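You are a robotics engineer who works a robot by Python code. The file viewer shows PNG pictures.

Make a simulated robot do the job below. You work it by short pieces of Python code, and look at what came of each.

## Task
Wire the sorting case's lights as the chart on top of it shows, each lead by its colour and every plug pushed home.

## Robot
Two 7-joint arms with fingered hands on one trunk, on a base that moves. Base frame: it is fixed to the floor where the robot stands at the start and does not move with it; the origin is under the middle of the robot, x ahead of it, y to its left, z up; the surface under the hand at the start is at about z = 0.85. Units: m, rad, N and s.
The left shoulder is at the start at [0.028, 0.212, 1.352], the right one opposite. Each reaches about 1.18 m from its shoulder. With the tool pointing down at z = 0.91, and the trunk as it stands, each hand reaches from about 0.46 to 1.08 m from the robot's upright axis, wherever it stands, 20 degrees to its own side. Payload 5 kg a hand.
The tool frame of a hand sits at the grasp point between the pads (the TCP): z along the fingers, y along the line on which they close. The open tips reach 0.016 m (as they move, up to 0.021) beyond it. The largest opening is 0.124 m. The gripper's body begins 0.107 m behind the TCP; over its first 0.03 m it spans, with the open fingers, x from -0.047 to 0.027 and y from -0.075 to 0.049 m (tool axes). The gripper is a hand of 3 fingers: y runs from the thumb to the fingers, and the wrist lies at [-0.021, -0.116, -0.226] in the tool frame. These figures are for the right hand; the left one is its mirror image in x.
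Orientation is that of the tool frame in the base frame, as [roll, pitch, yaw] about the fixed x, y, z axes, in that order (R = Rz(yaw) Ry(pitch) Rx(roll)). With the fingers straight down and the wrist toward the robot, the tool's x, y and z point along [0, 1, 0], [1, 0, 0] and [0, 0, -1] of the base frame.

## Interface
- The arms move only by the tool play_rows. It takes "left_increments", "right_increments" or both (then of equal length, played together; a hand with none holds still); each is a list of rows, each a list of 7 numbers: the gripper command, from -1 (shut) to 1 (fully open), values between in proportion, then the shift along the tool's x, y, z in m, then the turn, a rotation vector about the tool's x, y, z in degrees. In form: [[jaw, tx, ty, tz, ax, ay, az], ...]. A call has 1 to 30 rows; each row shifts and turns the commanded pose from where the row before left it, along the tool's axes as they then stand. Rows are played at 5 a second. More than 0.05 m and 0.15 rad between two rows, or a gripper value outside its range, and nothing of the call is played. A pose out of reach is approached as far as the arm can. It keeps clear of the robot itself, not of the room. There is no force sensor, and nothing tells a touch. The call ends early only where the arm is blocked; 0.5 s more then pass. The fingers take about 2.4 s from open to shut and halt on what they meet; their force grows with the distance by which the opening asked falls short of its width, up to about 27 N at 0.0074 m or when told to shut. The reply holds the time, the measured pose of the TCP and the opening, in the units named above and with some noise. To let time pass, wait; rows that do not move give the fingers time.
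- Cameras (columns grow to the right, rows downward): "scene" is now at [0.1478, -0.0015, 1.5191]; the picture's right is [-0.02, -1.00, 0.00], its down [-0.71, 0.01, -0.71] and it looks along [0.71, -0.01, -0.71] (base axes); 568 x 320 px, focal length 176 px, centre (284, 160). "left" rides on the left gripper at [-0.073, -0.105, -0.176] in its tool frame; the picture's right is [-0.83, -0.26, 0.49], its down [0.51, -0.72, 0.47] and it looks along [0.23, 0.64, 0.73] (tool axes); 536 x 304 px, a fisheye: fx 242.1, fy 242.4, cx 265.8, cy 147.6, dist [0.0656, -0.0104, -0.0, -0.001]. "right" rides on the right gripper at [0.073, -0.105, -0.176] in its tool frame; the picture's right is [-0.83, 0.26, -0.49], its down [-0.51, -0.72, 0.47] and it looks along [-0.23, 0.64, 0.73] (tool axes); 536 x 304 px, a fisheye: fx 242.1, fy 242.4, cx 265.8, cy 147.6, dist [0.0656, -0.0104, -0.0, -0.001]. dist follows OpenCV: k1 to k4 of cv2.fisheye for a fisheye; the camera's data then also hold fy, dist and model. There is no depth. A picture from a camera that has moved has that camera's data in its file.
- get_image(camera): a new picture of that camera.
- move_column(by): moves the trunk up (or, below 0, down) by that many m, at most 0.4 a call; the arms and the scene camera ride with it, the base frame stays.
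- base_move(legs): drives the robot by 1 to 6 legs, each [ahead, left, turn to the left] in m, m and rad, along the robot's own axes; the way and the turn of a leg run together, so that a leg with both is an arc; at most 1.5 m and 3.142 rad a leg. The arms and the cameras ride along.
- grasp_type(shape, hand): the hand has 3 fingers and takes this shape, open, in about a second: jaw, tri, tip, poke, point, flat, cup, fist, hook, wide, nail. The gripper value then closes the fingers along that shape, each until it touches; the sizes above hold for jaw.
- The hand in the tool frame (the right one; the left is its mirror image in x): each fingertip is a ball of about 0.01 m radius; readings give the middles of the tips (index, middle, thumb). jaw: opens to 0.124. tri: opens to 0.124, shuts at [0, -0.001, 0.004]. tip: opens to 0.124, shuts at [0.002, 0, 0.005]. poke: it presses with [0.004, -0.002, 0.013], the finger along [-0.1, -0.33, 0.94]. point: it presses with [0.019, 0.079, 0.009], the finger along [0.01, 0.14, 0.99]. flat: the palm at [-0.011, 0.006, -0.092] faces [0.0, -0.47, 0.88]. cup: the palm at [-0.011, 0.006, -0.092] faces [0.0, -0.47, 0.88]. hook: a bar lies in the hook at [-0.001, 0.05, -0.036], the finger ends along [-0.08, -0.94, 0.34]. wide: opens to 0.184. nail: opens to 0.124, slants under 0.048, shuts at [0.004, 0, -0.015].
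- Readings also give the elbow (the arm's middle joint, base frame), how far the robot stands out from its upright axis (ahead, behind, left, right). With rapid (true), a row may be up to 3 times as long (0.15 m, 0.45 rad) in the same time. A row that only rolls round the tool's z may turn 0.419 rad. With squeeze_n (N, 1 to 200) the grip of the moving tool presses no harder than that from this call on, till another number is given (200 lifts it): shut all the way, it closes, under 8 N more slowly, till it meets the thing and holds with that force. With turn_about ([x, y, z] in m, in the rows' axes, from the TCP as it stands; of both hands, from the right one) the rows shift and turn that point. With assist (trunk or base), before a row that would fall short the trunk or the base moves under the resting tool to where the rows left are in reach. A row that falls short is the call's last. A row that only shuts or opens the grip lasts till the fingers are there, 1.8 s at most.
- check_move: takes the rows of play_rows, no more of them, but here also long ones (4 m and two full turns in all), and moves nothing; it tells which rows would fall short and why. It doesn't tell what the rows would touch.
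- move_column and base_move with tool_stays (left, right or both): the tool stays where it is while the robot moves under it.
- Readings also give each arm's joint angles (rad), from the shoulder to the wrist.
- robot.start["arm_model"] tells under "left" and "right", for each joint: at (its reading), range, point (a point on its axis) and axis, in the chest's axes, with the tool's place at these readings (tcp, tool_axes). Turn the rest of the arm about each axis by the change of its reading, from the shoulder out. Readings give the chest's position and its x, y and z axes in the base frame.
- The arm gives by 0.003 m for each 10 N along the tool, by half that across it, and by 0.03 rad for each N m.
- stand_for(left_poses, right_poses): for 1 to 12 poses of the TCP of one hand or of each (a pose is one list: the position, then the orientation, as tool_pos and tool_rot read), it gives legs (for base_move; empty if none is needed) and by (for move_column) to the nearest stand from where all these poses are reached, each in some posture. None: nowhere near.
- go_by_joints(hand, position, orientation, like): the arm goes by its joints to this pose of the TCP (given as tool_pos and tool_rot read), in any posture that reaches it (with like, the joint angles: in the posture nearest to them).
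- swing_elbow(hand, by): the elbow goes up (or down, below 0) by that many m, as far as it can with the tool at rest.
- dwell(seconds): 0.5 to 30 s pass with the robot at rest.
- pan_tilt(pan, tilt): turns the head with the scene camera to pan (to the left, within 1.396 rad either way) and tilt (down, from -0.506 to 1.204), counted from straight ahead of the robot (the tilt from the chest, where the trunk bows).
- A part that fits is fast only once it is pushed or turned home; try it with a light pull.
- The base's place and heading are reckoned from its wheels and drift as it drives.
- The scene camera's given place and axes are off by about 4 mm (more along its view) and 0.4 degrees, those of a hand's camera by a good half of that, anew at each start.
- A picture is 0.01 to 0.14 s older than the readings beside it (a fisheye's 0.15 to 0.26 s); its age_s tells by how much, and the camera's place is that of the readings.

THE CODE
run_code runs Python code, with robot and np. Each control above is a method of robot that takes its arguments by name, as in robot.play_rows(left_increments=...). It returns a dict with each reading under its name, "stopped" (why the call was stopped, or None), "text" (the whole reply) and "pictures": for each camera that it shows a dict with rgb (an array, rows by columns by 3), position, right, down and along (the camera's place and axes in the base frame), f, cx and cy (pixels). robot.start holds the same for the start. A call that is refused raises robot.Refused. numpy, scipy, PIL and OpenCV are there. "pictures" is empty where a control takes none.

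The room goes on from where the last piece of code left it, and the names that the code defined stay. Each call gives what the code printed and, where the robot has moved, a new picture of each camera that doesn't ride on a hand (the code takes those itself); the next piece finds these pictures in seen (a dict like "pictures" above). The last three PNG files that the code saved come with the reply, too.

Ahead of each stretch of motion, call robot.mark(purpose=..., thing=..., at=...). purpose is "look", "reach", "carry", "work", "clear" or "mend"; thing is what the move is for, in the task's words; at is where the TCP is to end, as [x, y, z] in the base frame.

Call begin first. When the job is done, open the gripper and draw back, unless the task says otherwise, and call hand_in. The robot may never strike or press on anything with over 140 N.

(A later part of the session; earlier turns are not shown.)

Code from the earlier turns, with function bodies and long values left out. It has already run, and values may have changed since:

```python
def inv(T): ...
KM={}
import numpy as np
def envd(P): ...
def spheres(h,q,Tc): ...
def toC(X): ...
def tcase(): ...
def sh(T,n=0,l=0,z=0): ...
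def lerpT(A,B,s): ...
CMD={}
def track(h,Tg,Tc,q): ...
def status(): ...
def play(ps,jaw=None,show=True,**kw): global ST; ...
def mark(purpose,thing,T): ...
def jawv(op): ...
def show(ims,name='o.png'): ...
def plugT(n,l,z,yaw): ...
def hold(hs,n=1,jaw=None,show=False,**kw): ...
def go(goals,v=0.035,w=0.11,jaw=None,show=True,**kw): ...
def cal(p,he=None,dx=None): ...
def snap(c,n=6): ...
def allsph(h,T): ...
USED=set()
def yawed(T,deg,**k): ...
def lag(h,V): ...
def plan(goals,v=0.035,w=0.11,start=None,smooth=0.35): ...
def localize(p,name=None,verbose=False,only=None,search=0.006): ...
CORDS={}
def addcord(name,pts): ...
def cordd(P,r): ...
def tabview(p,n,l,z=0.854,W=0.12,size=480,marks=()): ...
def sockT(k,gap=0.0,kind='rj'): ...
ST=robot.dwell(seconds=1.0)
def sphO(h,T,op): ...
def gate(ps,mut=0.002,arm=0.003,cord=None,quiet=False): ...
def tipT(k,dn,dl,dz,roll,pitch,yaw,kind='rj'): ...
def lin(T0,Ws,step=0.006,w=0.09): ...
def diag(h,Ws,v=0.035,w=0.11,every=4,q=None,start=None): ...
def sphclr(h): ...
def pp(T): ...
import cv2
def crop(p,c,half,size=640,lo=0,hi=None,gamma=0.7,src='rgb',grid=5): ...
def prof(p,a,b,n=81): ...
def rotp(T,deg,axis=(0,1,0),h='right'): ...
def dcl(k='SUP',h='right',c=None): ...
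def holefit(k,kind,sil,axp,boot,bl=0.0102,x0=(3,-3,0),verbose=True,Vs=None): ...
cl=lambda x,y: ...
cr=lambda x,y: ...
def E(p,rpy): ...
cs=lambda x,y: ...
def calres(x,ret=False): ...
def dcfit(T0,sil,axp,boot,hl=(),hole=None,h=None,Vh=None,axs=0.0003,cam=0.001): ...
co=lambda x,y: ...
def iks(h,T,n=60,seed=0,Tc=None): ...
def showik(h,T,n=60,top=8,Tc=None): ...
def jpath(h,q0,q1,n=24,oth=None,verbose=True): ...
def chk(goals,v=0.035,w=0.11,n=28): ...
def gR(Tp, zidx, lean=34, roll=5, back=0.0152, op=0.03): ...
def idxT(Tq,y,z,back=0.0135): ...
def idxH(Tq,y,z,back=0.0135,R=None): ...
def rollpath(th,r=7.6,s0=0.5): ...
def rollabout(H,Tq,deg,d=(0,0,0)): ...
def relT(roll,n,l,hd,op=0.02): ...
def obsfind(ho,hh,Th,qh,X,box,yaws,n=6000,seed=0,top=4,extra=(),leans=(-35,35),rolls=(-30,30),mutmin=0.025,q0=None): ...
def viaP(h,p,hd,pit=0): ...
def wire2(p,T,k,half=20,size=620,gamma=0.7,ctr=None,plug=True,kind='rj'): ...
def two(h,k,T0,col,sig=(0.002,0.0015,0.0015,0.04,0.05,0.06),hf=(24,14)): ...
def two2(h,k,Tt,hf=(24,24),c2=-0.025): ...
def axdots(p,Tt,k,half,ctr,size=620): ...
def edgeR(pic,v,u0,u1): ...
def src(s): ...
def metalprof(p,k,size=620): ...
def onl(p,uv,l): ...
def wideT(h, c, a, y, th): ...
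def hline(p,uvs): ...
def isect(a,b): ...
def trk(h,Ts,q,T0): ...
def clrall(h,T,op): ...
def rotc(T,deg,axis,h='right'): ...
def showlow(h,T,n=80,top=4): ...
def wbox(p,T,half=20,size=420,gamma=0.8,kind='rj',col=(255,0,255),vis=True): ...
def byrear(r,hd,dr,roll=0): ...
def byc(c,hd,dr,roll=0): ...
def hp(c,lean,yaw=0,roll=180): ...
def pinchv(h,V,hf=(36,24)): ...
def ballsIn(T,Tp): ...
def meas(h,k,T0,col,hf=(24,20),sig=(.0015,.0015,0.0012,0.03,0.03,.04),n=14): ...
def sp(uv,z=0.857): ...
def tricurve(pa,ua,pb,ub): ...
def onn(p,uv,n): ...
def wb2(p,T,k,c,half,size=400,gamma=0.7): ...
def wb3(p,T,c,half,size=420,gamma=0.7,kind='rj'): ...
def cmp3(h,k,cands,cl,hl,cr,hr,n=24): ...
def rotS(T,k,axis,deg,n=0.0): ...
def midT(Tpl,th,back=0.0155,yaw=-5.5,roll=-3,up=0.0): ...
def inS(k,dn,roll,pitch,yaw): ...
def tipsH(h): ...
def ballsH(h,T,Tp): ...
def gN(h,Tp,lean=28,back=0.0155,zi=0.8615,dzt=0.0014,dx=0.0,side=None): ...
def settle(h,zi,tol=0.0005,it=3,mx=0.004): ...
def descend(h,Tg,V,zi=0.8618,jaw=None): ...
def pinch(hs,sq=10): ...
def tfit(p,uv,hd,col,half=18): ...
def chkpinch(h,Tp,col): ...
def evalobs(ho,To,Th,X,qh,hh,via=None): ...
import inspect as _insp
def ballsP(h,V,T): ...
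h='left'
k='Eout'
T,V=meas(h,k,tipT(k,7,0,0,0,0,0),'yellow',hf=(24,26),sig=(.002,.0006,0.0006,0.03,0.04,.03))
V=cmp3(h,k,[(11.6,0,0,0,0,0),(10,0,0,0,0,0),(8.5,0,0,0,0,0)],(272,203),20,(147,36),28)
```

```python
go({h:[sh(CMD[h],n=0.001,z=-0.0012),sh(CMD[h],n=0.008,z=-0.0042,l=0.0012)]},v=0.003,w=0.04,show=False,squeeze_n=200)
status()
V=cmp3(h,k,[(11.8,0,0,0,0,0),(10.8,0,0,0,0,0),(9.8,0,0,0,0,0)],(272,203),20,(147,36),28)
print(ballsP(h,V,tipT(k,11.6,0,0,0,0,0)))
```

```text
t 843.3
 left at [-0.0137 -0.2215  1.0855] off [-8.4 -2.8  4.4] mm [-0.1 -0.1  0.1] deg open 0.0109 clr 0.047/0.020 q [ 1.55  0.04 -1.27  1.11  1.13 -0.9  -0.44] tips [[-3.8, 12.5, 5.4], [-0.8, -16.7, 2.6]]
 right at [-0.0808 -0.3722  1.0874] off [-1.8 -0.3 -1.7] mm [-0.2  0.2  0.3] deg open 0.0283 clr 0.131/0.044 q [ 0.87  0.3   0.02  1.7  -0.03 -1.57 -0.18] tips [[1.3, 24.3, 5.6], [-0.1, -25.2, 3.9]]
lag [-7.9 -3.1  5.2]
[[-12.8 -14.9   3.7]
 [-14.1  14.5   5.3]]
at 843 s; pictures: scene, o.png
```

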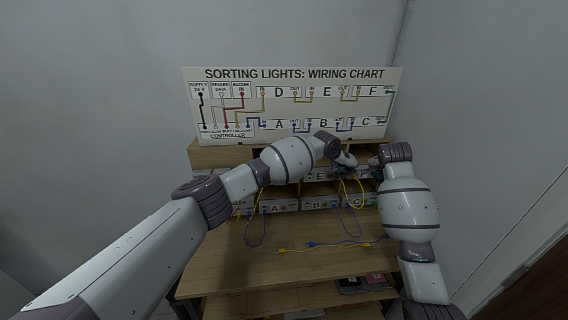

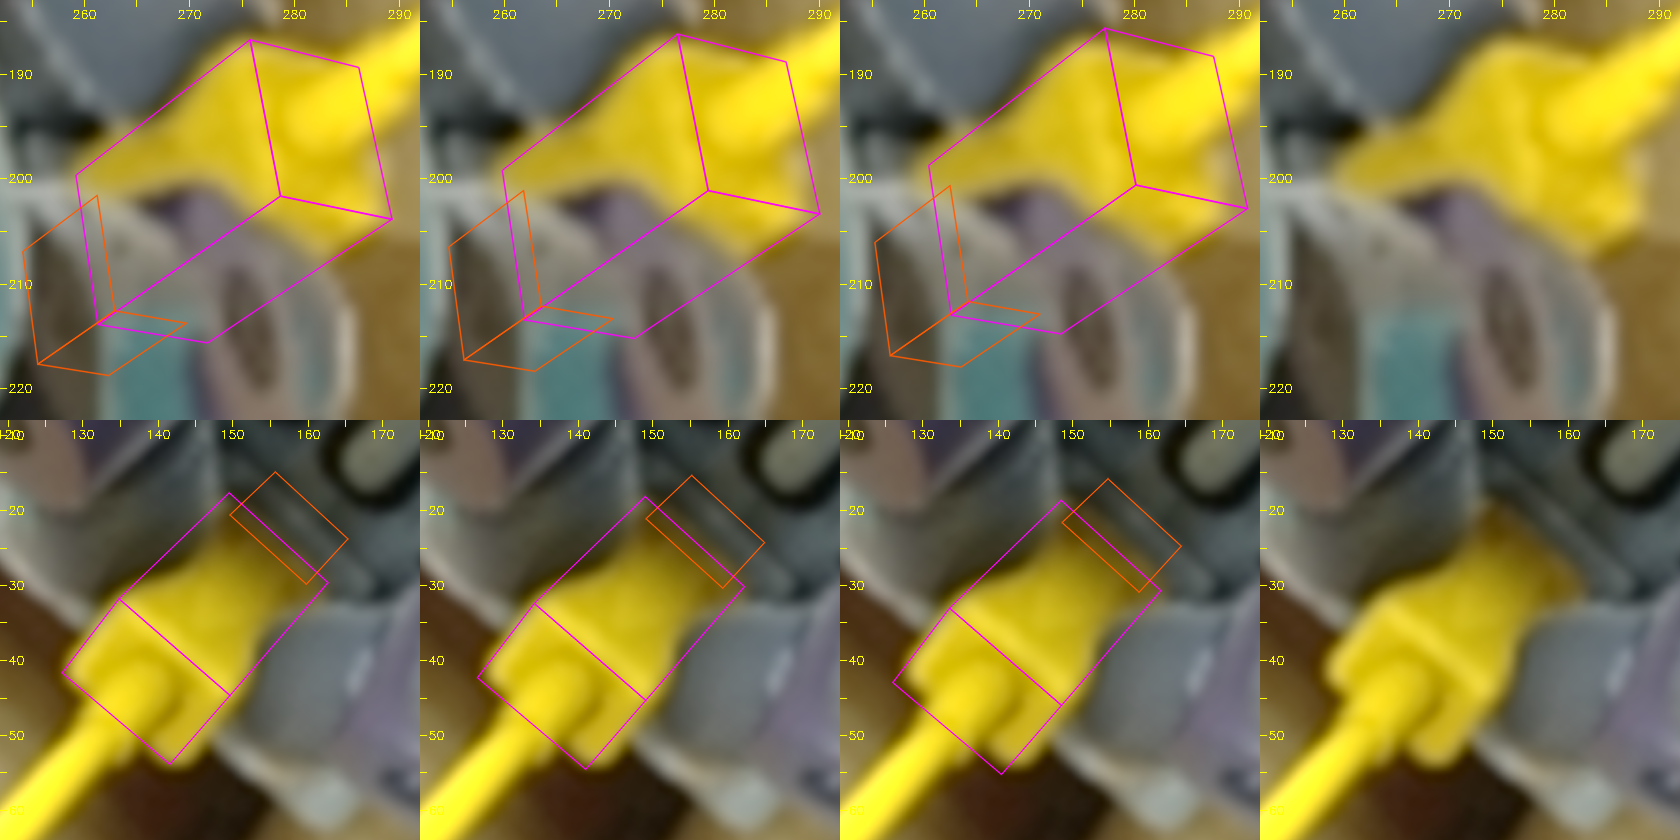

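```python
go({h:[sh(CMD[h],n=0.0022,z=-0.0008,l=0.0015)]},v=0.003,w=0.04,show=False,squeeze_n=200)
status();V={x:localize(snap(x,10)) for x in ('left','right')};lg=np.array(lag(h,V));print(lg)
i1=wb3(V['right'],tipT(k,11.8,0,0,0,0,0),(147,36),28)
go({h:[sh(CMD[h],n=lg[0]*1e-3+0.0003,l=lg[1]*1e-3*0.85,z=lg[2]*1e-3*0.9)]},v=0.005,w=0.04,show=False,squeeze_n=200)
status()
go({h:[sh(CMD[h],n=-0.0035)]},v=0.004,w=0.04,show=False,squeeze_n=200)
status();V={x:localize(snap(x,14)) for x in ('left','right')};print(lag(h,V))
show([i1,wb3(V['right'],tipT(k,11.8,0,0,0,0,0),(147,36),28),wb3(V['left'],tipT(k,11.8,0,0,0,0,0),(272,203),20)])
```

```text
t 843.8
 left at [-0.0138 -0.2214  1.0852] off [-10.7  -4.2   4.9] mm [-0.1 -0.2  0.3] deg open 0.0109 clr 0.046/0.020 q [ 1.55  0.04 -1.27  1.11  1.13 -0.9  -0.45] tips [[-3.1, 13.2, 4.0], [-0.8, -16.7, 2.6]]
 right at [-0.0808 -0.3724  1.0876] off [-1.8 -0.5 -1.5] mm [-0.2  0.2  0.3] deg open 0.0283 clr 0.130/0.044 q [ 0.87  0.3   0.02  1.7  -0.03 -1.57 -0.18] tips [[1.3, 24.3, 5.6], [-0.1, -25.2, 3.9]]
[-10.4  -4.    5.4]
t 844.8
 left at [-0.0156 -0.2208  1.086 ] off [-2.4 -0.2  0.8] mm [ 0. -0.  0.] deg open 0.0106 clr 0.050/0.023 q [ 1.55  0.05 -1.27  1.13  1.12 -0.91 -0.43] tips [[-3.1, 13.2, 4.0], [1.4, -15.9, 2.8]]
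 right at [-0.078  -0.3722  1.0856] off [ 1.  -0.3 -3.5] mm [-0.   0.2  0.3] deg open 0.0283 clr 0.130/0.041 q [ 0.87  0.3   0.02  1.7  -0.03 -1.57 -0.18] tips [[1.3, 24.3, 5.6], [-0.1, -25.2, 3.9]]
t 845.7
 left at [-0.0158 -0.2205  1.0869] off [0.9 0.2 1.7] mm [0.1 0.1 0. ] deg open 0.0099 clr 0.051/0.024 q [ 1.55  0.05 -1.27  1.14  1.11 -0.91 -0.42] tips [[-2.8, 13.8, 5.1], [1.4, -15.9, 2.8]]
 right at [-0.0777 -0.3727  1.0851] off [ 1.3 -0.7 -4. ] mm [-0.   0.2  0.3] deg open 0.0283 clr 0.129/0.039 q [ 0.87  0.3   0.02  1.7  -0.03 -1.57 -0.18] tips [[1.3, 24.3, 5.6], [-0.1, -25.2, 3.9]]
[0.5 0.5 1.4]
at 846 s; pictures: scene, o.png
```

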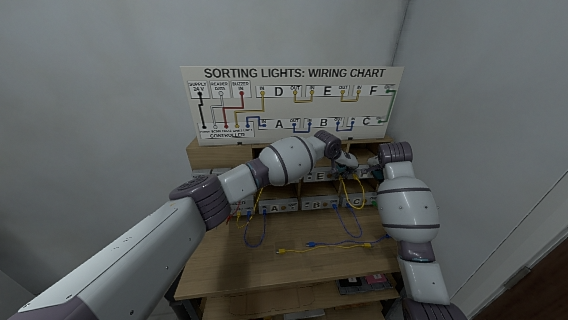

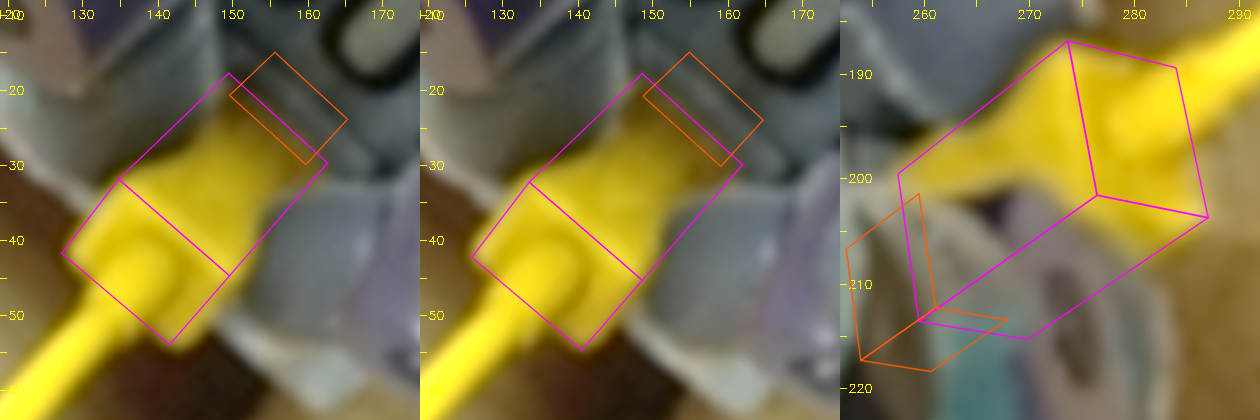

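```python
mark('clear','the yellow lead (E OUT to F IN)',sh(CMD[h],n=-0.008,z=0.03))
hold([h],1,jaw={h:jawv(0.028)})
status()
T,V=meas(h,k,tipT(k,11.6,0,0,0,0,0),'yellow',hf=(24,26),sig=(.003,.001,0.001,0.04,0.05,.05))
USED.add('Eout')
ps_=snap('scene',12)
show([cv2.resize(V[x]['rgb'].astype(np.uint8),None,fx=1.5,fy=1.5) for x in ('left','right')],'a.png')
show([tabview(ps_,-0.2,0.03,W=0.24,size=560),tabview(ps_,-0.2,-0.19,W=0.24,size=560),tabview(ps_,-0.2,-0.38,W=0.24,size=560)],'b.png')
```

```text
t 847.2
 left at [-0.0158 -0.2199  1.0843] off [ 0.9  0.8 -0.9] mm [ 0.2 -0.   0.1] deg open 0.0300 clr 0.051/0.024 q [ 1.55  0.05 -1.27  1.14  1.11 -0.91 -0.42] tips [[-2.1, 23.8, 5.2], [0.3, -25.2, 2.7]]
 right at [-0.0783 -0.3724  1.0864] off [ 0.7 -0.4 -2.7] mm [-0.   0.2  0.3] deg open 0.0283 clr 0.129/0.039 q [ 0.87  0.3   0.02  1.7  -0.03 -1.57 -0.18] tips [[1.3, 24.3, 5.6], [-0.1, -25.2, 3.9]]
plug [ 0.0001 -0.2201  1.0769] rpy [ 1.  -1.4 -0. ] d [ 0.5 -0.1 -0.5] sd [0.4 0.2 0.3] [0.9 0.7 0.4] n [75, 48] mad px 0.11 
tip [12.11 -0.13  0.08] lag [ 0.4  1.  -0.2]
at 847 s; pictures: scene, o.png, a.png, b.png
```

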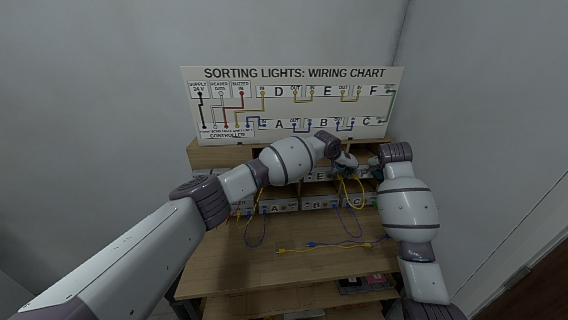

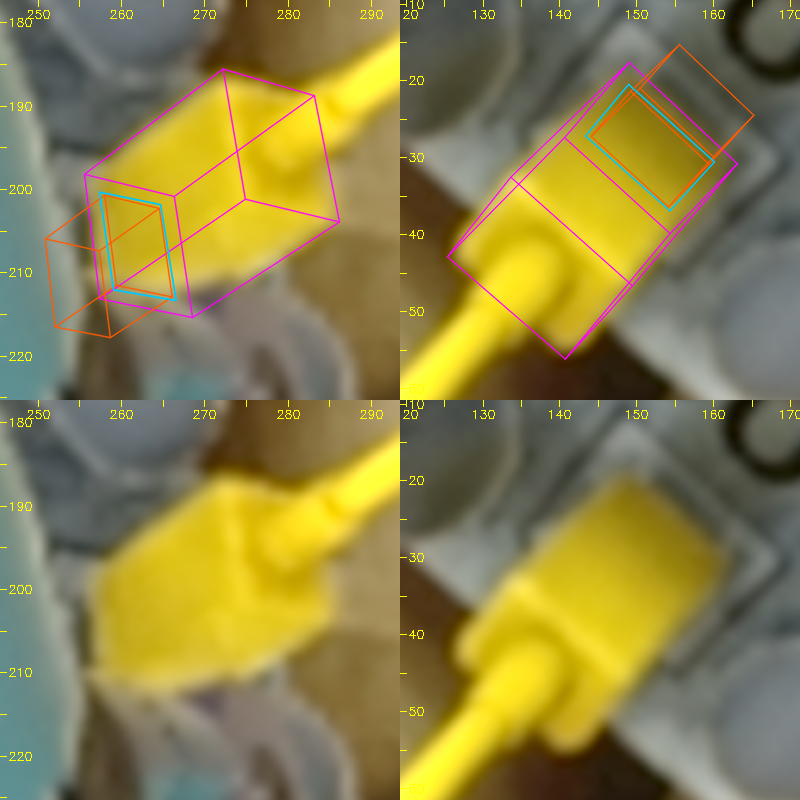

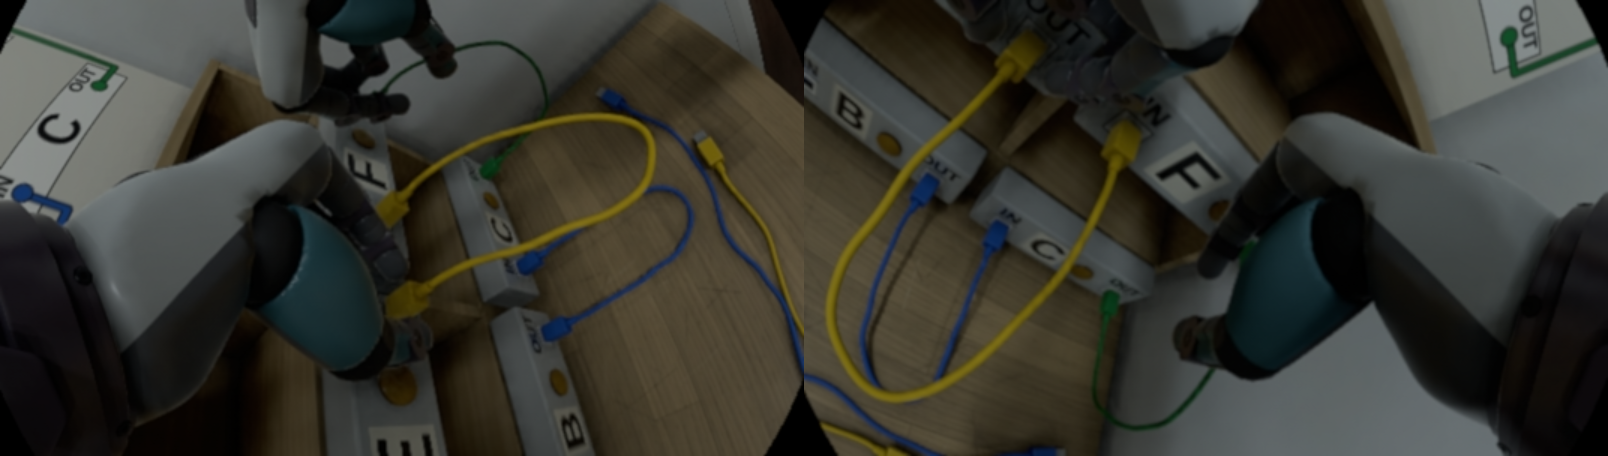

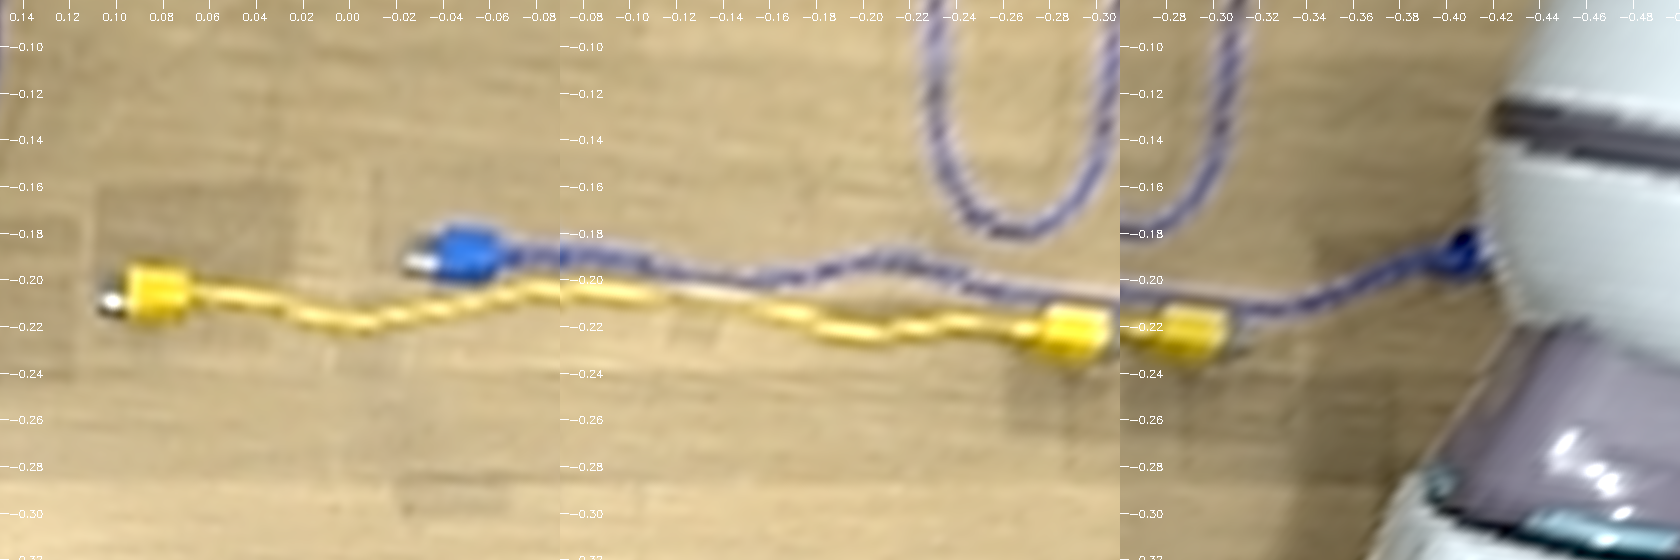

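```python
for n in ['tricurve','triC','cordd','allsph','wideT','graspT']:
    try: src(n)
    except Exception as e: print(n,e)
print({k_:(np.array(v).shape) for k_,v in CORDS.items()} if isinstance(CORDS,dict) else type(CORDS))
for k_ in ('y1','b1','b2','g'):
    v=np.array(CORDS[k_]);print(k_,v[::max(1,len(v)//10)].round(3).tolist())
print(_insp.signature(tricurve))
VY=V;psY=cal(ps_)
show([crop(psY,(355,195),45,600,gamma=0.7)[0],crop(psY,(250,195),45,600,gamma=0.7)[0]],'b.png')
show([crop(V['left'],(350,150),150,750,gamma=0.7)[0],crop(V['right'],(130,150),150,750,gamma=0.7)[0]],'a.png')
```

```text
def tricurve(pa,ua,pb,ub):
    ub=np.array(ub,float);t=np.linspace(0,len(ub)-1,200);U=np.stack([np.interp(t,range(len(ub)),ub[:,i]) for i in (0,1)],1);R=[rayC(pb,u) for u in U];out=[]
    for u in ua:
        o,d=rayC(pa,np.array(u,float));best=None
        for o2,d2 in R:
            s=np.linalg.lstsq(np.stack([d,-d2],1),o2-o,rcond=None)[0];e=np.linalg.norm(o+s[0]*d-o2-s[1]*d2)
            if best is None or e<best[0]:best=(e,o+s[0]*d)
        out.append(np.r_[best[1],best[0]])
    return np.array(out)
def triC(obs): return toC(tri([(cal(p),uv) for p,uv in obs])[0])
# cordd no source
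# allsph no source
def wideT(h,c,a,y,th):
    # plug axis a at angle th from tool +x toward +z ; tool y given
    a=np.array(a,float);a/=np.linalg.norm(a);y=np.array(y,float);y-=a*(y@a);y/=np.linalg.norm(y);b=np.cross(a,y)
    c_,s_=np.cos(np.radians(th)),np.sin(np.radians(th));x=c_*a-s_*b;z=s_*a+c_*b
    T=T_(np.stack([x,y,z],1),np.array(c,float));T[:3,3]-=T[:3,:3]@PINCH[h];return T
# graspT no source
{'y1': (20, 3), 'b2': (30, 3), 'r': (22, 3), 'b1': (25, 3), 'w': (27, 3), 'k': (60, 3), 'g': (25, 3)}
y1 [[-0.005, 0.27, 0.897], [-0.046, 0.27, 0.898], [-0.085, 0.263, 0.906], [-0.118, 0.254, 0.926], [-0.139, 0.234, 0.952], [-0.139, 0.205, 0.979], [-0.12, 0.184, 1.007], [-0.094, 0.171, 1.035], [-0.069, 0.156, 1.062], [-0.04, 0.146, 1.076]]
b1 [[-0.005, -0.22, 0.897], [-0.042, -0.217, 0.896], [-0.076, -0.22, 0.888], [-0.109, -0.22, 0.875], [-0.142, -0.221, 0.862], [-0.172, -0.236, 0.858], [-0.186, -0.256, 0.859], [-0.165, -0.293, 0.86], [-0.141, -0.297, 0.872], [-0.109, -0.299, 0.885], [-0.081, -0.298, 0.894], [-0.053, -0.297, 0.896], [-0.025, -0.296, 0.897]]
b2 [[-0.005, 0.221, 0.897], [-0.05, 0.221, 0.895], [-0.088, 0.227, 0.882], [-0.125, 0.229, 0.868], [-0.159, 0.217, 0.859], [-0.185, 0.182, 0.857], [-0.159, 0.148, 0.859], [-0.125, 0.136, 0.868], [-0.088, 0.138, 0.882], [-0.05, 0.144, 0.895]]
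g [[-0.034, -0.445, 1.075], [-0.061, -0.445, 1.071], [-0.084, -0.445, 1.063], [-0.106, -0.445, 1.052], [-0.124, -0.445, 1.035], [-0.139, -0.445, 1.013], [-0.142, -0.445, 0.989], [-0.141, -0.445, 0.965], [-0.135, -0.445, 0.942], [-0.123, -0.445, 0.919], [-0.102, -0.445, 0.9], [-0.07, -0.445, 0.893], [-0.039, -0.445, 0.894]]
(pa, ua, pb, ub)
at 847 s; pictures: b.png, a.png
```

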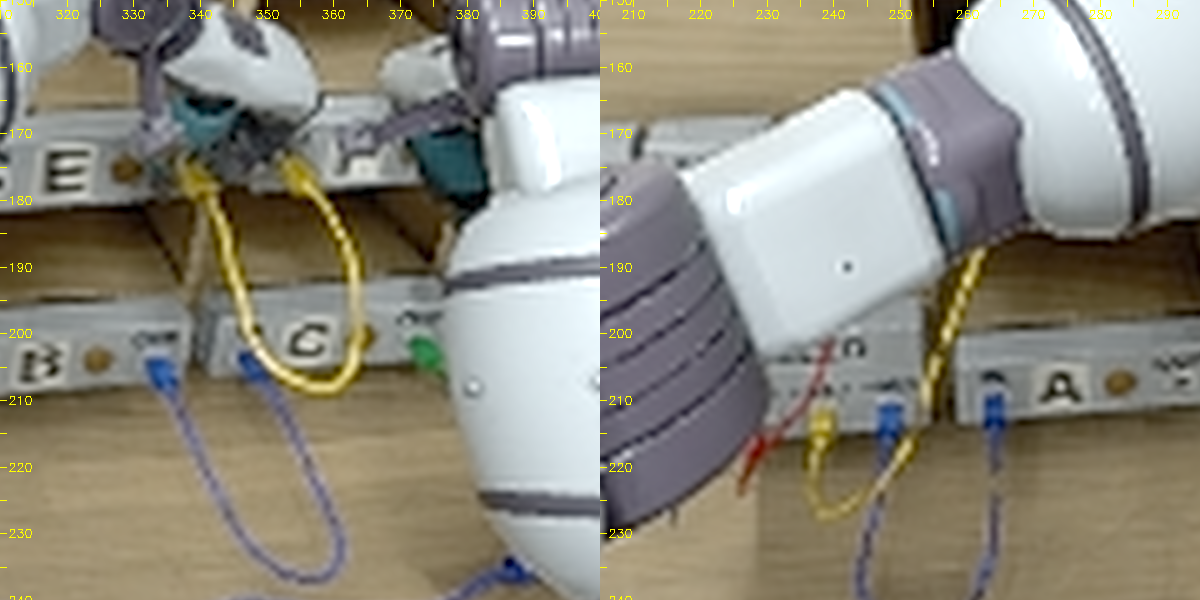

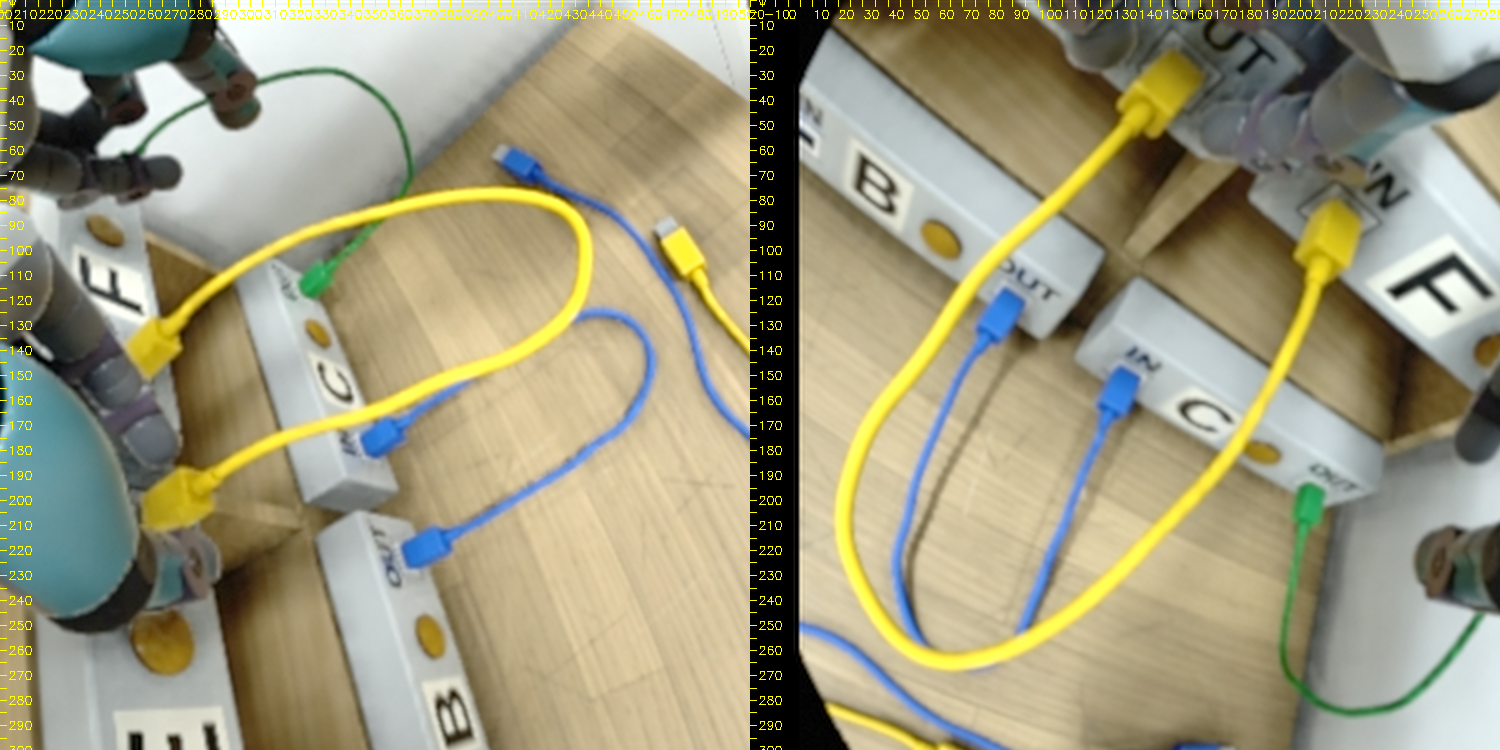

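```python
uR=[(134,48),(100,82),(74,108),(50,142),(26,176),(18,208),(26,240),(44,261),(64,265),(96,253),(132,224),(172,182),(192,150),(207,112)]
uL=[(286,191),(316,175),(344,167),(376,152),(408,142),(428,126),(435,104),(428,85),(404,77),(372,80),(328,91),(292,110),(270,128)]
A=tricurve(VY['right'],uR[:7],VY['left'],uL[:7]);B=tricurve(VY['right'],uR[7:],VY['left'],uL[5:])
print(np.vstack([A,B]).round(3))
uS=[(341.5,179.5),(344,186),(345.5,194),(348,201),(352,206.5),(357,208.5),(362,205.5),(363.5,198),(363,190),(360,183),(356.5,178.5)]
A2=tricurve(VY['right'],uR[:8],psY,uS[:6]);B2=tricurve(VY['right'],uR[8:],psY,uS[5:])
print(np.vstack([A2,B2]).round(3))
```

```text
[[-0.032 -0.22   1.077  0.003]
 [-0.069 -0.217  1.07   0.   ]
 [-0.091 -0.213  1.062  0.   ]
 [-0.115 -0.212  1.055  0.   ]
 [-0.137 -0.209  1.044  0.   ]
 [-0.155 -0.213  1.038  0.   ]
 [-0.169 -0.225  1.036  0.   ]
 [-0.176 -0.239  1.041  0.002]
 [-0.173 -0.253  1.027  0.   ]
 [-0.159 -0.268  1.038  0.   ]
 [-0.133 -0.282  1.048  0.   ]
 [-0.097 -0.296  1.06   0.   ]
 [-0.068 -0.3    1.068  0.   ]
 [-0.033 -0.297  1.076  0.   ]]
[[-0.026 -0.22   1.072  0.004]
 [-0.064 -0.216  1.064  0.   ]
 [-0.087 -0.213  1.056  0.   ]
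 [-0.11  -0.211  1.043  0.   ]
 [-0.135 -0.208  1.038  0.   ]
 [-0.154 -0.213  1.032  0.   ]
 [-0.169 -0.225  1.027  0.   ]
 [-0.176 -0.24   1.024  0.007]
 [-0.174 -0.24   1.109  0.   ]
 [-0.161 -0.261  1.068  0.003]
 [-0.131 -0.286  1.039  0.004]
 [-0.061 -0.329  0.992  0.   ]
 [-0.045 -0.316  1.038  0.   ]
 [-0.003 -0.312  1.049  0.   ]]
at 847 s; pictures: none, as the robot has not moved
```

```python
addcord('y2',[(-0.005,-0.22,1.077),(-0.032,-0.22,1.077),(-0.069,-0.217,1.069),(-0.091,-0.213,1.061),(-0.115,-0.212,1.052),(-0.137,-0.209,1.043),(-0.155,-0.213,1.036),(-0.169,-0.225,1.032),(-0.176,-0.24,1.029),(-0.173,-0.254,1.029),(-0.159,-0.268,1.036),(-0.133,-0.282,1.047),(-0.097,-0.296,1.06),(-0.068,-0.3,1.068),(-0.033,-0.297,1.076),(-0.005,-0.296,1.077)])
Tc=tcase()
def gIn(h,k,lean,side=None,gap=0.0):
    Tp=plugT(-0.2,0.0,0.858,0);Tg=gN(h,Tp,lean,side=side);Gx=inv(Tg)@Tp
    return sockT(k,gap,'rj')@inv(Gx),Tg
def evalpose(h,T,q0=None,start=None,op=0.014):
    q=np.array(ST[h+'_joint angles']) if q0 is None else q0.copy()
    for X_ in lin(CMD[h] if start is None else start,[T],0.04,0.12)[1:]:q,e=track(h,X_,Tc,q)
    _,P,r_=spheres(h,q,Tc);Pa,ra=allsph(h,T);d=envd(P)-r_
    cd={n_:float(np.min(np.linalg.norm(np.vstack([Pa,P[:10]])[:,None]-np.array(c)[None],axis=2)-np.r_[ra,r_[:10]][:,None])) for n_,c in CORDS.items()}
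    b=min(cd,key=cd.get);Po,ro=sphO(h,T,op)
    return q,'e %.3f lim %.2f arm %.3f hand %.3f cord %s %.3f'%(e,min((q-KM[h]['lo']).min(),(KM[h]['hi']-q).min()),d[:10].min(),(envd(Po)-ro).min(),b,cd[b])
for h_,k_ in (('right','Bin'),('right','Aout'),('left','Bin'),('left','Aout')):
    for lean in (25,35,45,55,62):
        T_in,Tg=gIn(h_,k_,lean,gap=-0.012);Po,ro=sphO(h_,Tg,0.028)
        print(h_,k_,lean,evalpose(h_,T_in)[1],'| table clr at pick',np.sort(Po[:,2]-ro-0.8514)[:5].round(3))
```

```text
right Bin 25 e 0.000 lim 0.64 arm 0.038 hand 0.002 cord y2 -0.022 | table clr at pick [-0.001  0.002  0.008  0.013  0.02 ]
right Bin 35 e 0.000 lim 0.74 arm 0.066 hand 0.003 cord y2 -0.027 | table clr at pick [-0.001  0.002  0.007  0.013  0.017]
right Bin 45 e 0.000 lim 0.82 arm 0.091 hand 0.003 cord y2 -0.037 | table clr at pick [-0.001  0.003  0.006  0.012  0.014]
right Bin 55 e 0.000 lim 0.93 arm 0.081 hand 0.003 cord y2 -0.041 | table clr at pick [-0.001  0.003  0.004  0.01   0.01 ]
right Bin 62 e 0.000 lim 0.98 arm 0.067 hand 0.004 cord y2 -0.029 | table clr at pick [-0.003 -0.001  0.003  0.003  0.007]
right Aout 25 e 0.000 lim 0.61 arm 0.038 hand 0.002 cord y2 0.020 | table clr at pick [-0.001  0.002  0.008  0.013  0.02 ]
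right Aout 35 e 0.000 lim 0.68 arm 0.066 hand 0.003 cord y2 0.015 | table clr at pick [-0.001  0.002  0.007  0.013  0.017]
right Aout 45 e 0.000 lim 0.77 arm 0.089 hand 0.003 cord y2 0.009 | table clr at pick [-0.001  0.003  0.006  0.012  0.014]
right Aout 55 e 0.000 lim 0.88 arm 0.079 hand 0.003 cord y2 0.015 | table clr at pick [-0.001  0.003  0.004  0.01   0.01 ]
right Aout 62 e 0.000 lim 0.95 arm 0.080 hand 0.004 cord y2 0.027 | table clr at pick [-0.003 -0.001  0.003  0.003  0.007]
left Bin 25 e 0.000 lim 0.71 arm 0.020 hand 0.002 cord r 0.016 | table clr at pick [-0.001  0.002  0.008  0.013  0.02 ]
left Bin 35 e 0.000 lim 0.74 arm 0.054 hand 0.003 cord r 0.017 | table clr at pick [-0.001  0.002  0.007  0.013  0.017]
left Bin 45 e 0.000 lim 0.76 arm 0.088 hand 0.003 cord r 0.022 | table clr at pick [-0.001  0.003  0.006  0.012  0.014]
left Bin 55 e 0.000 lim 0.77 arm 0.112 hand 0.003 cord r 0.035 | table clr at pick [-0.001  0.003  0.004  0.01   0.01 ]
left Bin 62 e 0.000 lim 0.76 arm 0.088 hand 0.004 cord r 0.049 | table clr at pick [-0.003 -0.001  0.003  0.003  0.007]
left Aout 25 e 0.000 lim 0.85 arm 0.020 hand 0.002 cord y1 -0.007 | table clr at pick [-0.001  0.002  0.008  0.013  0.02 ]
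left Aout 35 e 0.000 lim 0.88 arm 0.054 hand 0.003 cord y1 0.006 | table clr at pick [-0.001  0.002  0.007  0.013  0.017]
left Aout 45 e 0.000 lim 0.90 arm 0.087 hand 0.003 cord y1 0.017 | table clr at pick [-0.001  0.003  0.006  0.012  0.014]
left Aout 55 e 0.000 lim 0.91 arm 0.114 hand 0.003 cord y1 0.023 | table clr at pick [-0.001  0.003  0.004  0.01   0.01 ]
left Aout 62 e 0.000 lim 0.90 arm 0.089 hand 0.004 cord y1 0.029 | table clr at pick [-0.003 -0.001  0.003  0.003  0.007]
at 847 s; pictures: none, as the robot has not moved
```

```python
Y2=np.array(CORDS['y2'])
def persph(h,T,q):
    _,P,r_=spheres(h,q,Tc);Pa,ra=allsph(h,T)
    d=np.linalg.norm(P[:10,None]-Y2[None],axis=2).min(1)-r_[:10];da=np.linalg.norm(Pa[:,None]-Y2[None],axis=2).min(1)-ra
    return (d*1000).round(0)[4:],round(da.min()*1000),P[7].round(3),P[2].round(2)
for lean in (16,20,25,30):
  for yw,rl in ((0,0),(-6,0),(0,-4),(-6,-4),(-10,-6)):
    T_in,Tg=gIn('right','Bin',lean,gap=-0.012)
    T_in=rotp(rotp(T_in,rl,(1,0,0)),yw,(0,0,1))
    q,s=evalpose('right',T_in);print(lean,yw,rl,s,persph('right',T_in,q))
```

```text
16 0 0 e 0.000 lim 0.50 arm 0.010 hand 0.002 cord y2 -0.020 (array([ 33.,  -9.,  -1., -17.,  45.,  13.]), -20, array([-0.059, -0.23 ,  1.099]), array([-0.5 , -0.2 ,  1.02]))
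16 -6 0 e 0.000 lim 0.55 arm 0.019 hand 0.000 cord y2 -0.015 (array([ 42.,  -1.,   3., -14.,  50.,  17.]), -15, array([-0.071, -0.225,  1.1  ]), array([-0.51, -0.2 ,  1.01]))
16 0 -4 e 0.000 lim 0.50 arm 0.010 hand 0.002 cord y2 -0.008 (array([37., -3.,  7., -8., 60., 26.]), -6, array([-0.058, -0.216,  1.109]), array([-0.5 , -0.2 ,  1.03]))
16 -6 -4 e 0.000 lim 0.54 arm 0.018 hand 0.000 cord y2 -0.004 (array([45.,  4., 12., -4., 65., 31.]), -1, array([-0.069, -0.21 ,  1.111]), array([-0.51, -0.2 ,  1.02]))
16 -10 -6 e 0.000 lim 0.55 arm 0.022 hand -0.001 cord y2 0.005 (array([51., 11., 20.,  5., 76., 40.]), 10, array([-0.074, -0.199,  1.117]), array([-0.51, -0.2 ,  1.01]))
20 0 0 e 0.000 lim 0.56 arm 0.023 hand 0.002 cord y2 -0.021 (array([ 42.,  -2.,  -1., -17.,  44.,  12.]), -21, array([-0.073, -0.23 ,  1.095]), array([-0.51, -0.21,  1.02]))
20 -6 0 e 0.000 lim 0.61 arm 0.032 hand 0.000 cord y2 -0.014 (array([ 53.,   7.,   4., -14.,  50.,  17.]), -14, array([-0.085, -0.223,  1.097]), array([-0.52, -0.21,  1.01]))
20 0 -4 e 0.000 lim 0.55 arm 0.023 hand 0.002 cord y2 -0.009 (array([45.,  3.,  8., -9., 59., 25.]), -7, array([-0.072, -0.216,  1.105]), array([-0.51, -0.21,  1.02]))
20 -6 -4 e 0.000 lim 0.59 arm 0.030 hand 0.000 cord y2 -0.005 (array([54., 11., 13., -5., 64., 30.]), 0, array([-0.083, -0.209,  1.107]), array([-0.52, -0.21,  1.01]))
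20 -10 -6 e 0.000 lim 0.60 arm 0.034 hand -0.001 cord y2 0.006 (array([60., 18., 21.,  6., 76., 41.]), 11, array([-0.088, -0.197,  1.113]), array([-0.52, -0.2 ,  1.01]))
25 0 0 e 0.000 lim 0.64 arm 0.038 hand 0.002 cord y2 -0.022 (array([ 55.,   7.,   0., -14.,  42.,   9.]), -22, array([-0.09 , -0.23 ,  1.088]), array([-0.53, -0.22,  1.01]))
25 -6 0 e 0.000 lim 0.67 arm 0.046 hand 0.000 cord y2 -0.015 (array([ 66.,  18.,   7., -13.,  50.,  15.]), -15, array([-0.102, -0.222,  1.091]), array([-0.54, -0.22,  1.  ]))
25 0 -4 e 0.000 lim 0.63 arm 0.038 hand 0.002 cord y2 -0.010 (array([ 57.,  12.,   9., -10.,  56.,  22.]), -9, array([-0.089, -0.217,  1.099]), array([-0.53, -0.22,  1.01]))
25 -6 -4 e 0.000 lim 0.67 arm 0.045 hand 0.000 cord y2 -0.004 (array([66., 21., 16., -4., 64., 28.]), -2, array([-0.1  , -0.208,  1.101]), array([-0.54, -0.22,  1.  ]))
25 -10 -6 e 0.000 lim 0.67 arm 0.049 hand -0.001 cord y2 0.006 (array([73., 29., 25.,  6., 76., 40.]), 11, array([-0.105, -0.195,  1.108]), array([-0.54, -0.22,  1.  ]))
30 0 0 e 0.000 lim 0.71 arm 0.052 hand 0.002 cord y2 -0.024 (array([ 70.,  19.,   2., -16.,  40.,   7.]), -24, array([-0.107, -0.23 ,  1.08 ]), array([-0.55, -0.23,  1.  ]))
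30 -6 0 e 0.000 lim 0.70 arm 0.061 hand 0.001 cord y2 -0.016 (array([ 81.,  30.,  12., -14.,  49.,  15.]), -16, array([-0.119, -0.22 ,  1.083]), array([-0.56, -0.23,  0.99]))
30 0 -4 e 0.000 lim 0.71 arm 0.052 hand 0.002 cord y2 -0.012 (array([ 70.,  22.,  10., -12.,  54.,  19.]), -12, array([-0.106, -0.217,  1.091]), array([-0.54, -0.24,  1.  ]))
30 -6 -4 e 0.000 lim 0.71 arm 0.060 hand 0.001 cord y2 -0.006 (array([80., 32., 19., -6., 62., 28.]), -3, array([-0.117, -0.207,  1.094]), array([-0.55, -0.23,  0.99]))
30 -10 -6 e 0.000 lim 0.70 arm 0.063 hand -0.001 cord y2 0.006 (array([85., 40., 30.,  6., 76., 41.]), 10, array([-0.121, -0.193,  1.101]), array([-0.55, -0.23,  0.99]))
at 847 s; pictures: none, as the robot has not moved
```

```python
TbR,i1=tfit(VY['left'],(407,65),-68,'blue',half=14)
TbL=plugT(-0.190,-0.042,0.858,90)
gRp=gN('right',TbR,25,dzt=0.0018,dx=-0.001);gLp=gN('left',TbL,42,dzt=0.0018,dx=-0.001)
print(pp(TbR),pp(gRp),pp(gLp))
hovR=sh(gRp,z=0.028);hovL=sh(gLp,l=0.043,n=0.010,z=0.03)
upL=sh(CMD['left'],n=-0.004,z=0.03,l=0.002)
m1=yawed(upL,22,n=-0.05,l=0.075,z=0.0);m2=lerpT(m1,hovL,0.65);m2[:3,3]=[-0.15,-0.03,1.0]
mR=lerpT(CMD['right'],hovR,0.4);mR[:3,3]=[-0.19,-0.385,1.05]
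goals={'left':[upL,m1,m2,hovL],'right':[mR,hovR]}
ps=plan(goals,0.035,0.11);gate(ps)
qL=diag('left',goals['left'],every=4);qR=diag('right',goals['right'],every=3)
for h_,T_g in (('left',gLp),('right',gRp)):print(evalpose(h_,T_g,op=0.028)[1])
show([i1],'a.png')
```

```text
plug [-0.1807 -0.4361  0.858 ] rpy [ -0.    0.  -79.3] d [-1.9 -0.2 -0. ] sd [0.4 0.3 0.2] [0.1 0.1 1.3] n [33] mad px 0.16 
(array([-0.181, -0.436,  0.858]), array([ -0.,   0., -79.])) (array([-0.183, -0.42 ,  0.867]), array([177.,  25.,  97.])) (array([-0.189, -0.059,  0.866]), array([175., -42.,  94.]))
rows 26 {'left': [0.051, 0.024, 0.0, 0.013], 'right': [0.052, 0.042, 0.405, 0.0]} mut 0.050 cord {'left': 0.003, 'right': 0.027} GATE
0 [-0.02 -0.22  1.09] [ 1.55  0.05 -1.27  1.14  1.11 -0.91 -0.42] j2 0.45 arm 0.051 elb [-0.31  0.29  1.24]
4 [-0.03 -0.2   1.12] [ 1.57  0.11 -1.28  1.29  1.   -0.98 -0.19] j2 0.52 arm 0.083 elb [-0.31  0.32  1.25]
8 [-0.08 -0.12  1.09] [ 1.54  0.22 -1.35  1.6   0.64 -1.28  0.39] j2 0.62 arm 0.178 elb [-0.31  0.37  1.24]
12 [-0.13 -0.06  1.03] [ 1.48  0.2  -1.45  1.69  0.41 -1.65  0.74] j6 0.36 arm 0.214 elb [-0.32  0.36  1.2 ]
16 [-0.16 -0.02  0.95] [ 1.37  0.11 -1.54  1.58  0.28 -1.95  1.  ] j6 0.05 arm 0.194 elb [-0.34  0.32  1.15]
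20 [-0.18 -0.02  0.9 ] [ 1.35  0.04 -1.62  1.43  0.31 -2.01  1.16] j6 0.00 arm 0.144 elb [-0.35  0.28  1.14]
0 [-0.08 -0.37  1.09] [ 0.87  0.31  0.02  1.71 -0.03 -1.58 -0.19] j6 0.43 arm 0.131 elb [-0.54 -0.25  1.01]
3 [-0.14 -0.38  1.07] [ 0.75  0.34  0.07  1.86  0.05 -1.6  -0.24] j6 0.41 arm 0.108 elb [-0.59 -0.26  0.98]
6 [-0.19 -0.39  1.01] [ 0.57  0.38  0.15  1.94  0.17 -1.52 -0.33] j6 0.49 arm 0.087 elb [-0.67 -0.27  0.95]
9 [-0.18 -0.41  0.92] [ 0.47  0.4   0.16  1.82  0.25 -1.3  -0.44] j4 0.69 arm 0.061 elb [-0.71 -0.27  0.93]
11 [-0.18 -0.42  0.89] [ 0.45  0.41  0.16  1.78  0.28 -1.24 -0.48] j4 0.73 arm 0.052 elb [-0.72 -0.27  0.93]
e 0.004 lim 0.00 arm 0.113 hand -0.001 cord y2 0.073
e 0.000 lim 0.77 arm 0.051 hand -0.001 cord g 0.037
at 847 s; pictures: a.png
```

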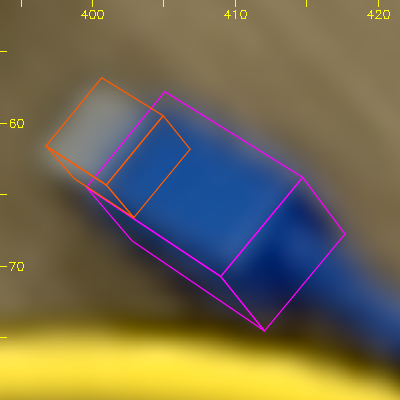

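```python
for lean in (42,36,32):
    g_=gN('left',TbL,lean,dzt=0.0018,dx=-0.001);print('lean',lean,evalpose('left',g_,op=0.028)[1]);o=showik('left',g_,n=40,top=5)
    for yw in (0,):
        T_in,_=gIn('left','Aout',lean,gap=-0.012);print('   Aout',evalpose('left',T_in)[1])
```

```text
lean 42 e 0.004 lim 0.00 arm 0.113 hand -0.001 cord y2 0.073
left (array([-0.189, -0.059,  0.866]), array([175., -42.,  94.])) 17
    [ 1.76 -0.25 -2.27  1.29 -2.06  1.67 -1.55] lim 0.15 arm 0.116 hand 0.028 [-0.34  0.16  1.31]
    [ 0.75 -0.26 -0.85  1.29 -0.79 -1.84  0.52] lim 0.14 arm 0.084 hand 0.028 [-0.55  0.18  0.97]
    [ 1.78 -0.27 -2.3   1.29 -2.03  1.64 -1.54] lim 0.14 arm 0.116 hand 0.028 [-0.34  0.15  1.32]
    [ 1.53 -0.11 -1.93  1.29  0.68 -1.89  1.41] lim 0.12 arm 0.116 hand 0.028 [-0.34  0.21  1.21]
    [ 1.49 -0.1  -1.88  1.29 -2.53  1.91 -1.77] lim 0.09 arm 0.116 hand 0.028 [-0.34  0.22  1.2 ]
   Aout e 0.000 lim 0.90 arm 0.077 hand 0.003 cord y1 0.014
lean 36 e 0.000 lim 0.02 arm 0.122 hand -0.001 cord y2 0.080
left (array([-0.189, -0.059,  0.867]), array([176., -36.,  93.])) 16
    [ 1.67 -0.13 -2.09  1.36 -2.25  1.73 -1.55] lim 0.28 arm 0.126 hand 0.031 [-0.32  0.21  1.27]
    [ 1.69 -0.14 -2.12  1.36 -2.22  1.71 -1.54] lim 0.26 arm 0.126 hand 0.031 [-0.32  0.2   1.28]
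    [ 1.6  -0.09 -2.    1.36 -2.35  1.79 -1.61] lim 0.22 arm 0.126 hand 0.031 [-0.32  0.22  1.24]
    [ 1.77 -0.19 -2.23  1.36 -2.09  1.62 -1.48] lim 0.21 arm 0.126 hand 0.031 [-0.33  0.18  1.32]
    [ 1.58 -0.08 -1.96  1.36  0.74 -1.81  1.51] lim 0.20 arm 0.126 hand 0.031 [-0.33  0.23  1.23]
   Aout e 0.000 lim 0.89 arm 0.057 hand 0.003 cord y1 0.007
lean 32 e 0.000 lim 0.05 arm 0.125 hand -0.001 cord y2 0.086
left (array([-0.189, -0.059,  0.867]), array([176., -32.,  93.])) 16
    [ 1.67 -0.09 -2.06  1.4  -2.27  1.7  -1.51] lim 0.31 arm 0.133 hand 0.033 [-0.32  0.23  1.27]
    [ 1.61 -0.06 -1.99  1.4  -2.35  1.75 -1.56] lim 0.26 arm 0.133 hand 0.033 [-0.32  0.24  1.25]
    [ 1.79 -0.16 -2.22  1.4  -2.1   1.58 -1.43] lim 0.24 arm 0.133 hand 0.033 [-0.32  0.2   1.32]
    [ 1.59 -0.05 -1.95  1.4   0.75 -1.77  1.56] lim 0.24 arm 0.133 hand 0.033 [-0.32  0.24  1.24]
    [ 1.84 -0.2  -2.3   1.4  -2.01  1.51 -1.39] lim 0.20 arm 0.133 hand 0.033 [-0.33  0.18  1.35]
   Aout e 0.000 lim 0.88 arm 0.044 hand 0.002 cord y1 0.001
at 847 s; pictures: none, as the robot has not moved
```

```python
gLp=gN('left',TbL,38,dzt=0.0018,dx=-0.001)
hovL=sh(gLp,l=0.043,n=0.010,z=0.03)
m2=lerpT(m1,hovL,0.65);m2[:3,3]=[-0.15,-0.03,1.0]
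goals={'left':[upL,m1,m2,hovL],'right':[mR,hovR]}
g2={'left':[upL,m1,m2,hovL,sh(gLp,l=0.043,n=0.01),gLp],'right':[mR,hovR,gRp]}
r=chk(g2)
ps=plan(goals,0.035,0.11);gate(ps)
for i,T_l in enumerate(ps['left'][:10]):
    Pa,ra=allsph('left',T_l);print(i,T_l[:3,3].round(3),round(cordd(Pa,ra),3))
```

```text
every row is in reach
left fingertips at the last pose, as now bent (base frame): [[0.752, -0.035, 0.862], [0.725, -0.068, 0.921], [0.704, -0.041, 0.862]]
right fingertips at the last pose, as now bent (base frame): [[0.801, -0.394, 0.86], [0.767, -0.389, 0.921], [0.754, -0.407, 0.859]]
rows 26 {'left': [0.051, 0.024, 0.0, 0.006], 'right': [0.052, 0.042, 0.405, 0.0]} mut 0.050 cord {'left': 0.003, 'right': 0.027} GATE
0 [-0.017 -0.221  1.085] 0.003
1 [-0.017 -0.221  1.086] 0.003
2 [-0.017 -0.22   1.088] 0.004
3 [-0.018 -0.22   1.093] 0.006
4 [-0.018 -0.22   1.098] 0.01
5 [-0.019 -0.219  1.106] 0.016
6 [-0.021 -0.218  1.113] 0.022
7 [-0.029 -0.206  1.115] 0.022
8 [-0.039 -0.191  1.115] 0.024
9 [-0.049 -0.176  1.115] 0.033
at 847 s; pictures: scene
```

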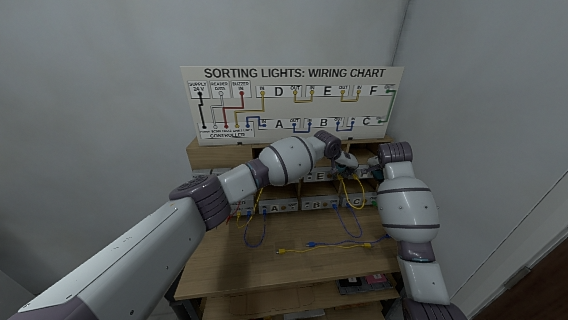

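```python
mark('reach','the blue lead (A OUT to B IN)',hovL)
play(ps,show=False,jaw={'left':jawv(0.027),'right':jawv(0.027)})
status();print(sphclr('right'),sphclr('left'),toC(ST['right_elbow']).round(3),toC(ST['left_elbow']).round(3))
V={x:localize(snap(x,10)) for x in ('left','right')}
show([cv2.resize(V[x]['rgb'].astype(np.uint8),None,fx=1.5,fy=1.5) for x in ('left','right')],'a.png')
oR,plR,prR=chkpinch('right',TbR,'blue')
```

```text
t 852.7
 left at [-0.1773 -0.0154  0.8966] off [1.9 0.6 0.1] mm [ 0.2 -0.  -0.1] deg open 0.0250 clr 0.151/0.059 q [ 1.33  0.07 -1.57  1.47  0.3  -2.01  1.18] tips [[-2.1, 23.8, 5.2], [0.1, -24.6, 4.6]]
 right at [-0.1816 -0.4214  0.893 ] off [ 1.3 -1.3 -1.7] mm [-0.  -0.1  0.3] deg open 0.0275 clr 0.051/0.060 q [ 0.45  0.4   0.16  1.78  0.28 -1.24 -0.48] tips [[1.8, 23.6, 5.4], [-0.1, -25.2, 3.9]]
[281. 224. 152. 142.  77.  60.  76.  51. 128.  80.] [437. 320. 204. 204. 162. 151. 173. 152. 209. 152.] [-0.719 -0.272  0.93 ] [-0.35   0.295  1.13 ]
(array([-0.18 , -0.436,  0.858]), array([ -0.,   0., -77.])) (array([-13.7,  16.2,  27.6]), array([-14.1, -17. ,  29.4]))
(array([-0.18 , -0.436,  0.858]), array([ -0.,   0., -77.])) (array([-13.7,  16.2,  27.6]), array([-14.1, -17. ,  29.4]))
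at 853 s; pictures: scene, a.png, o.png
```

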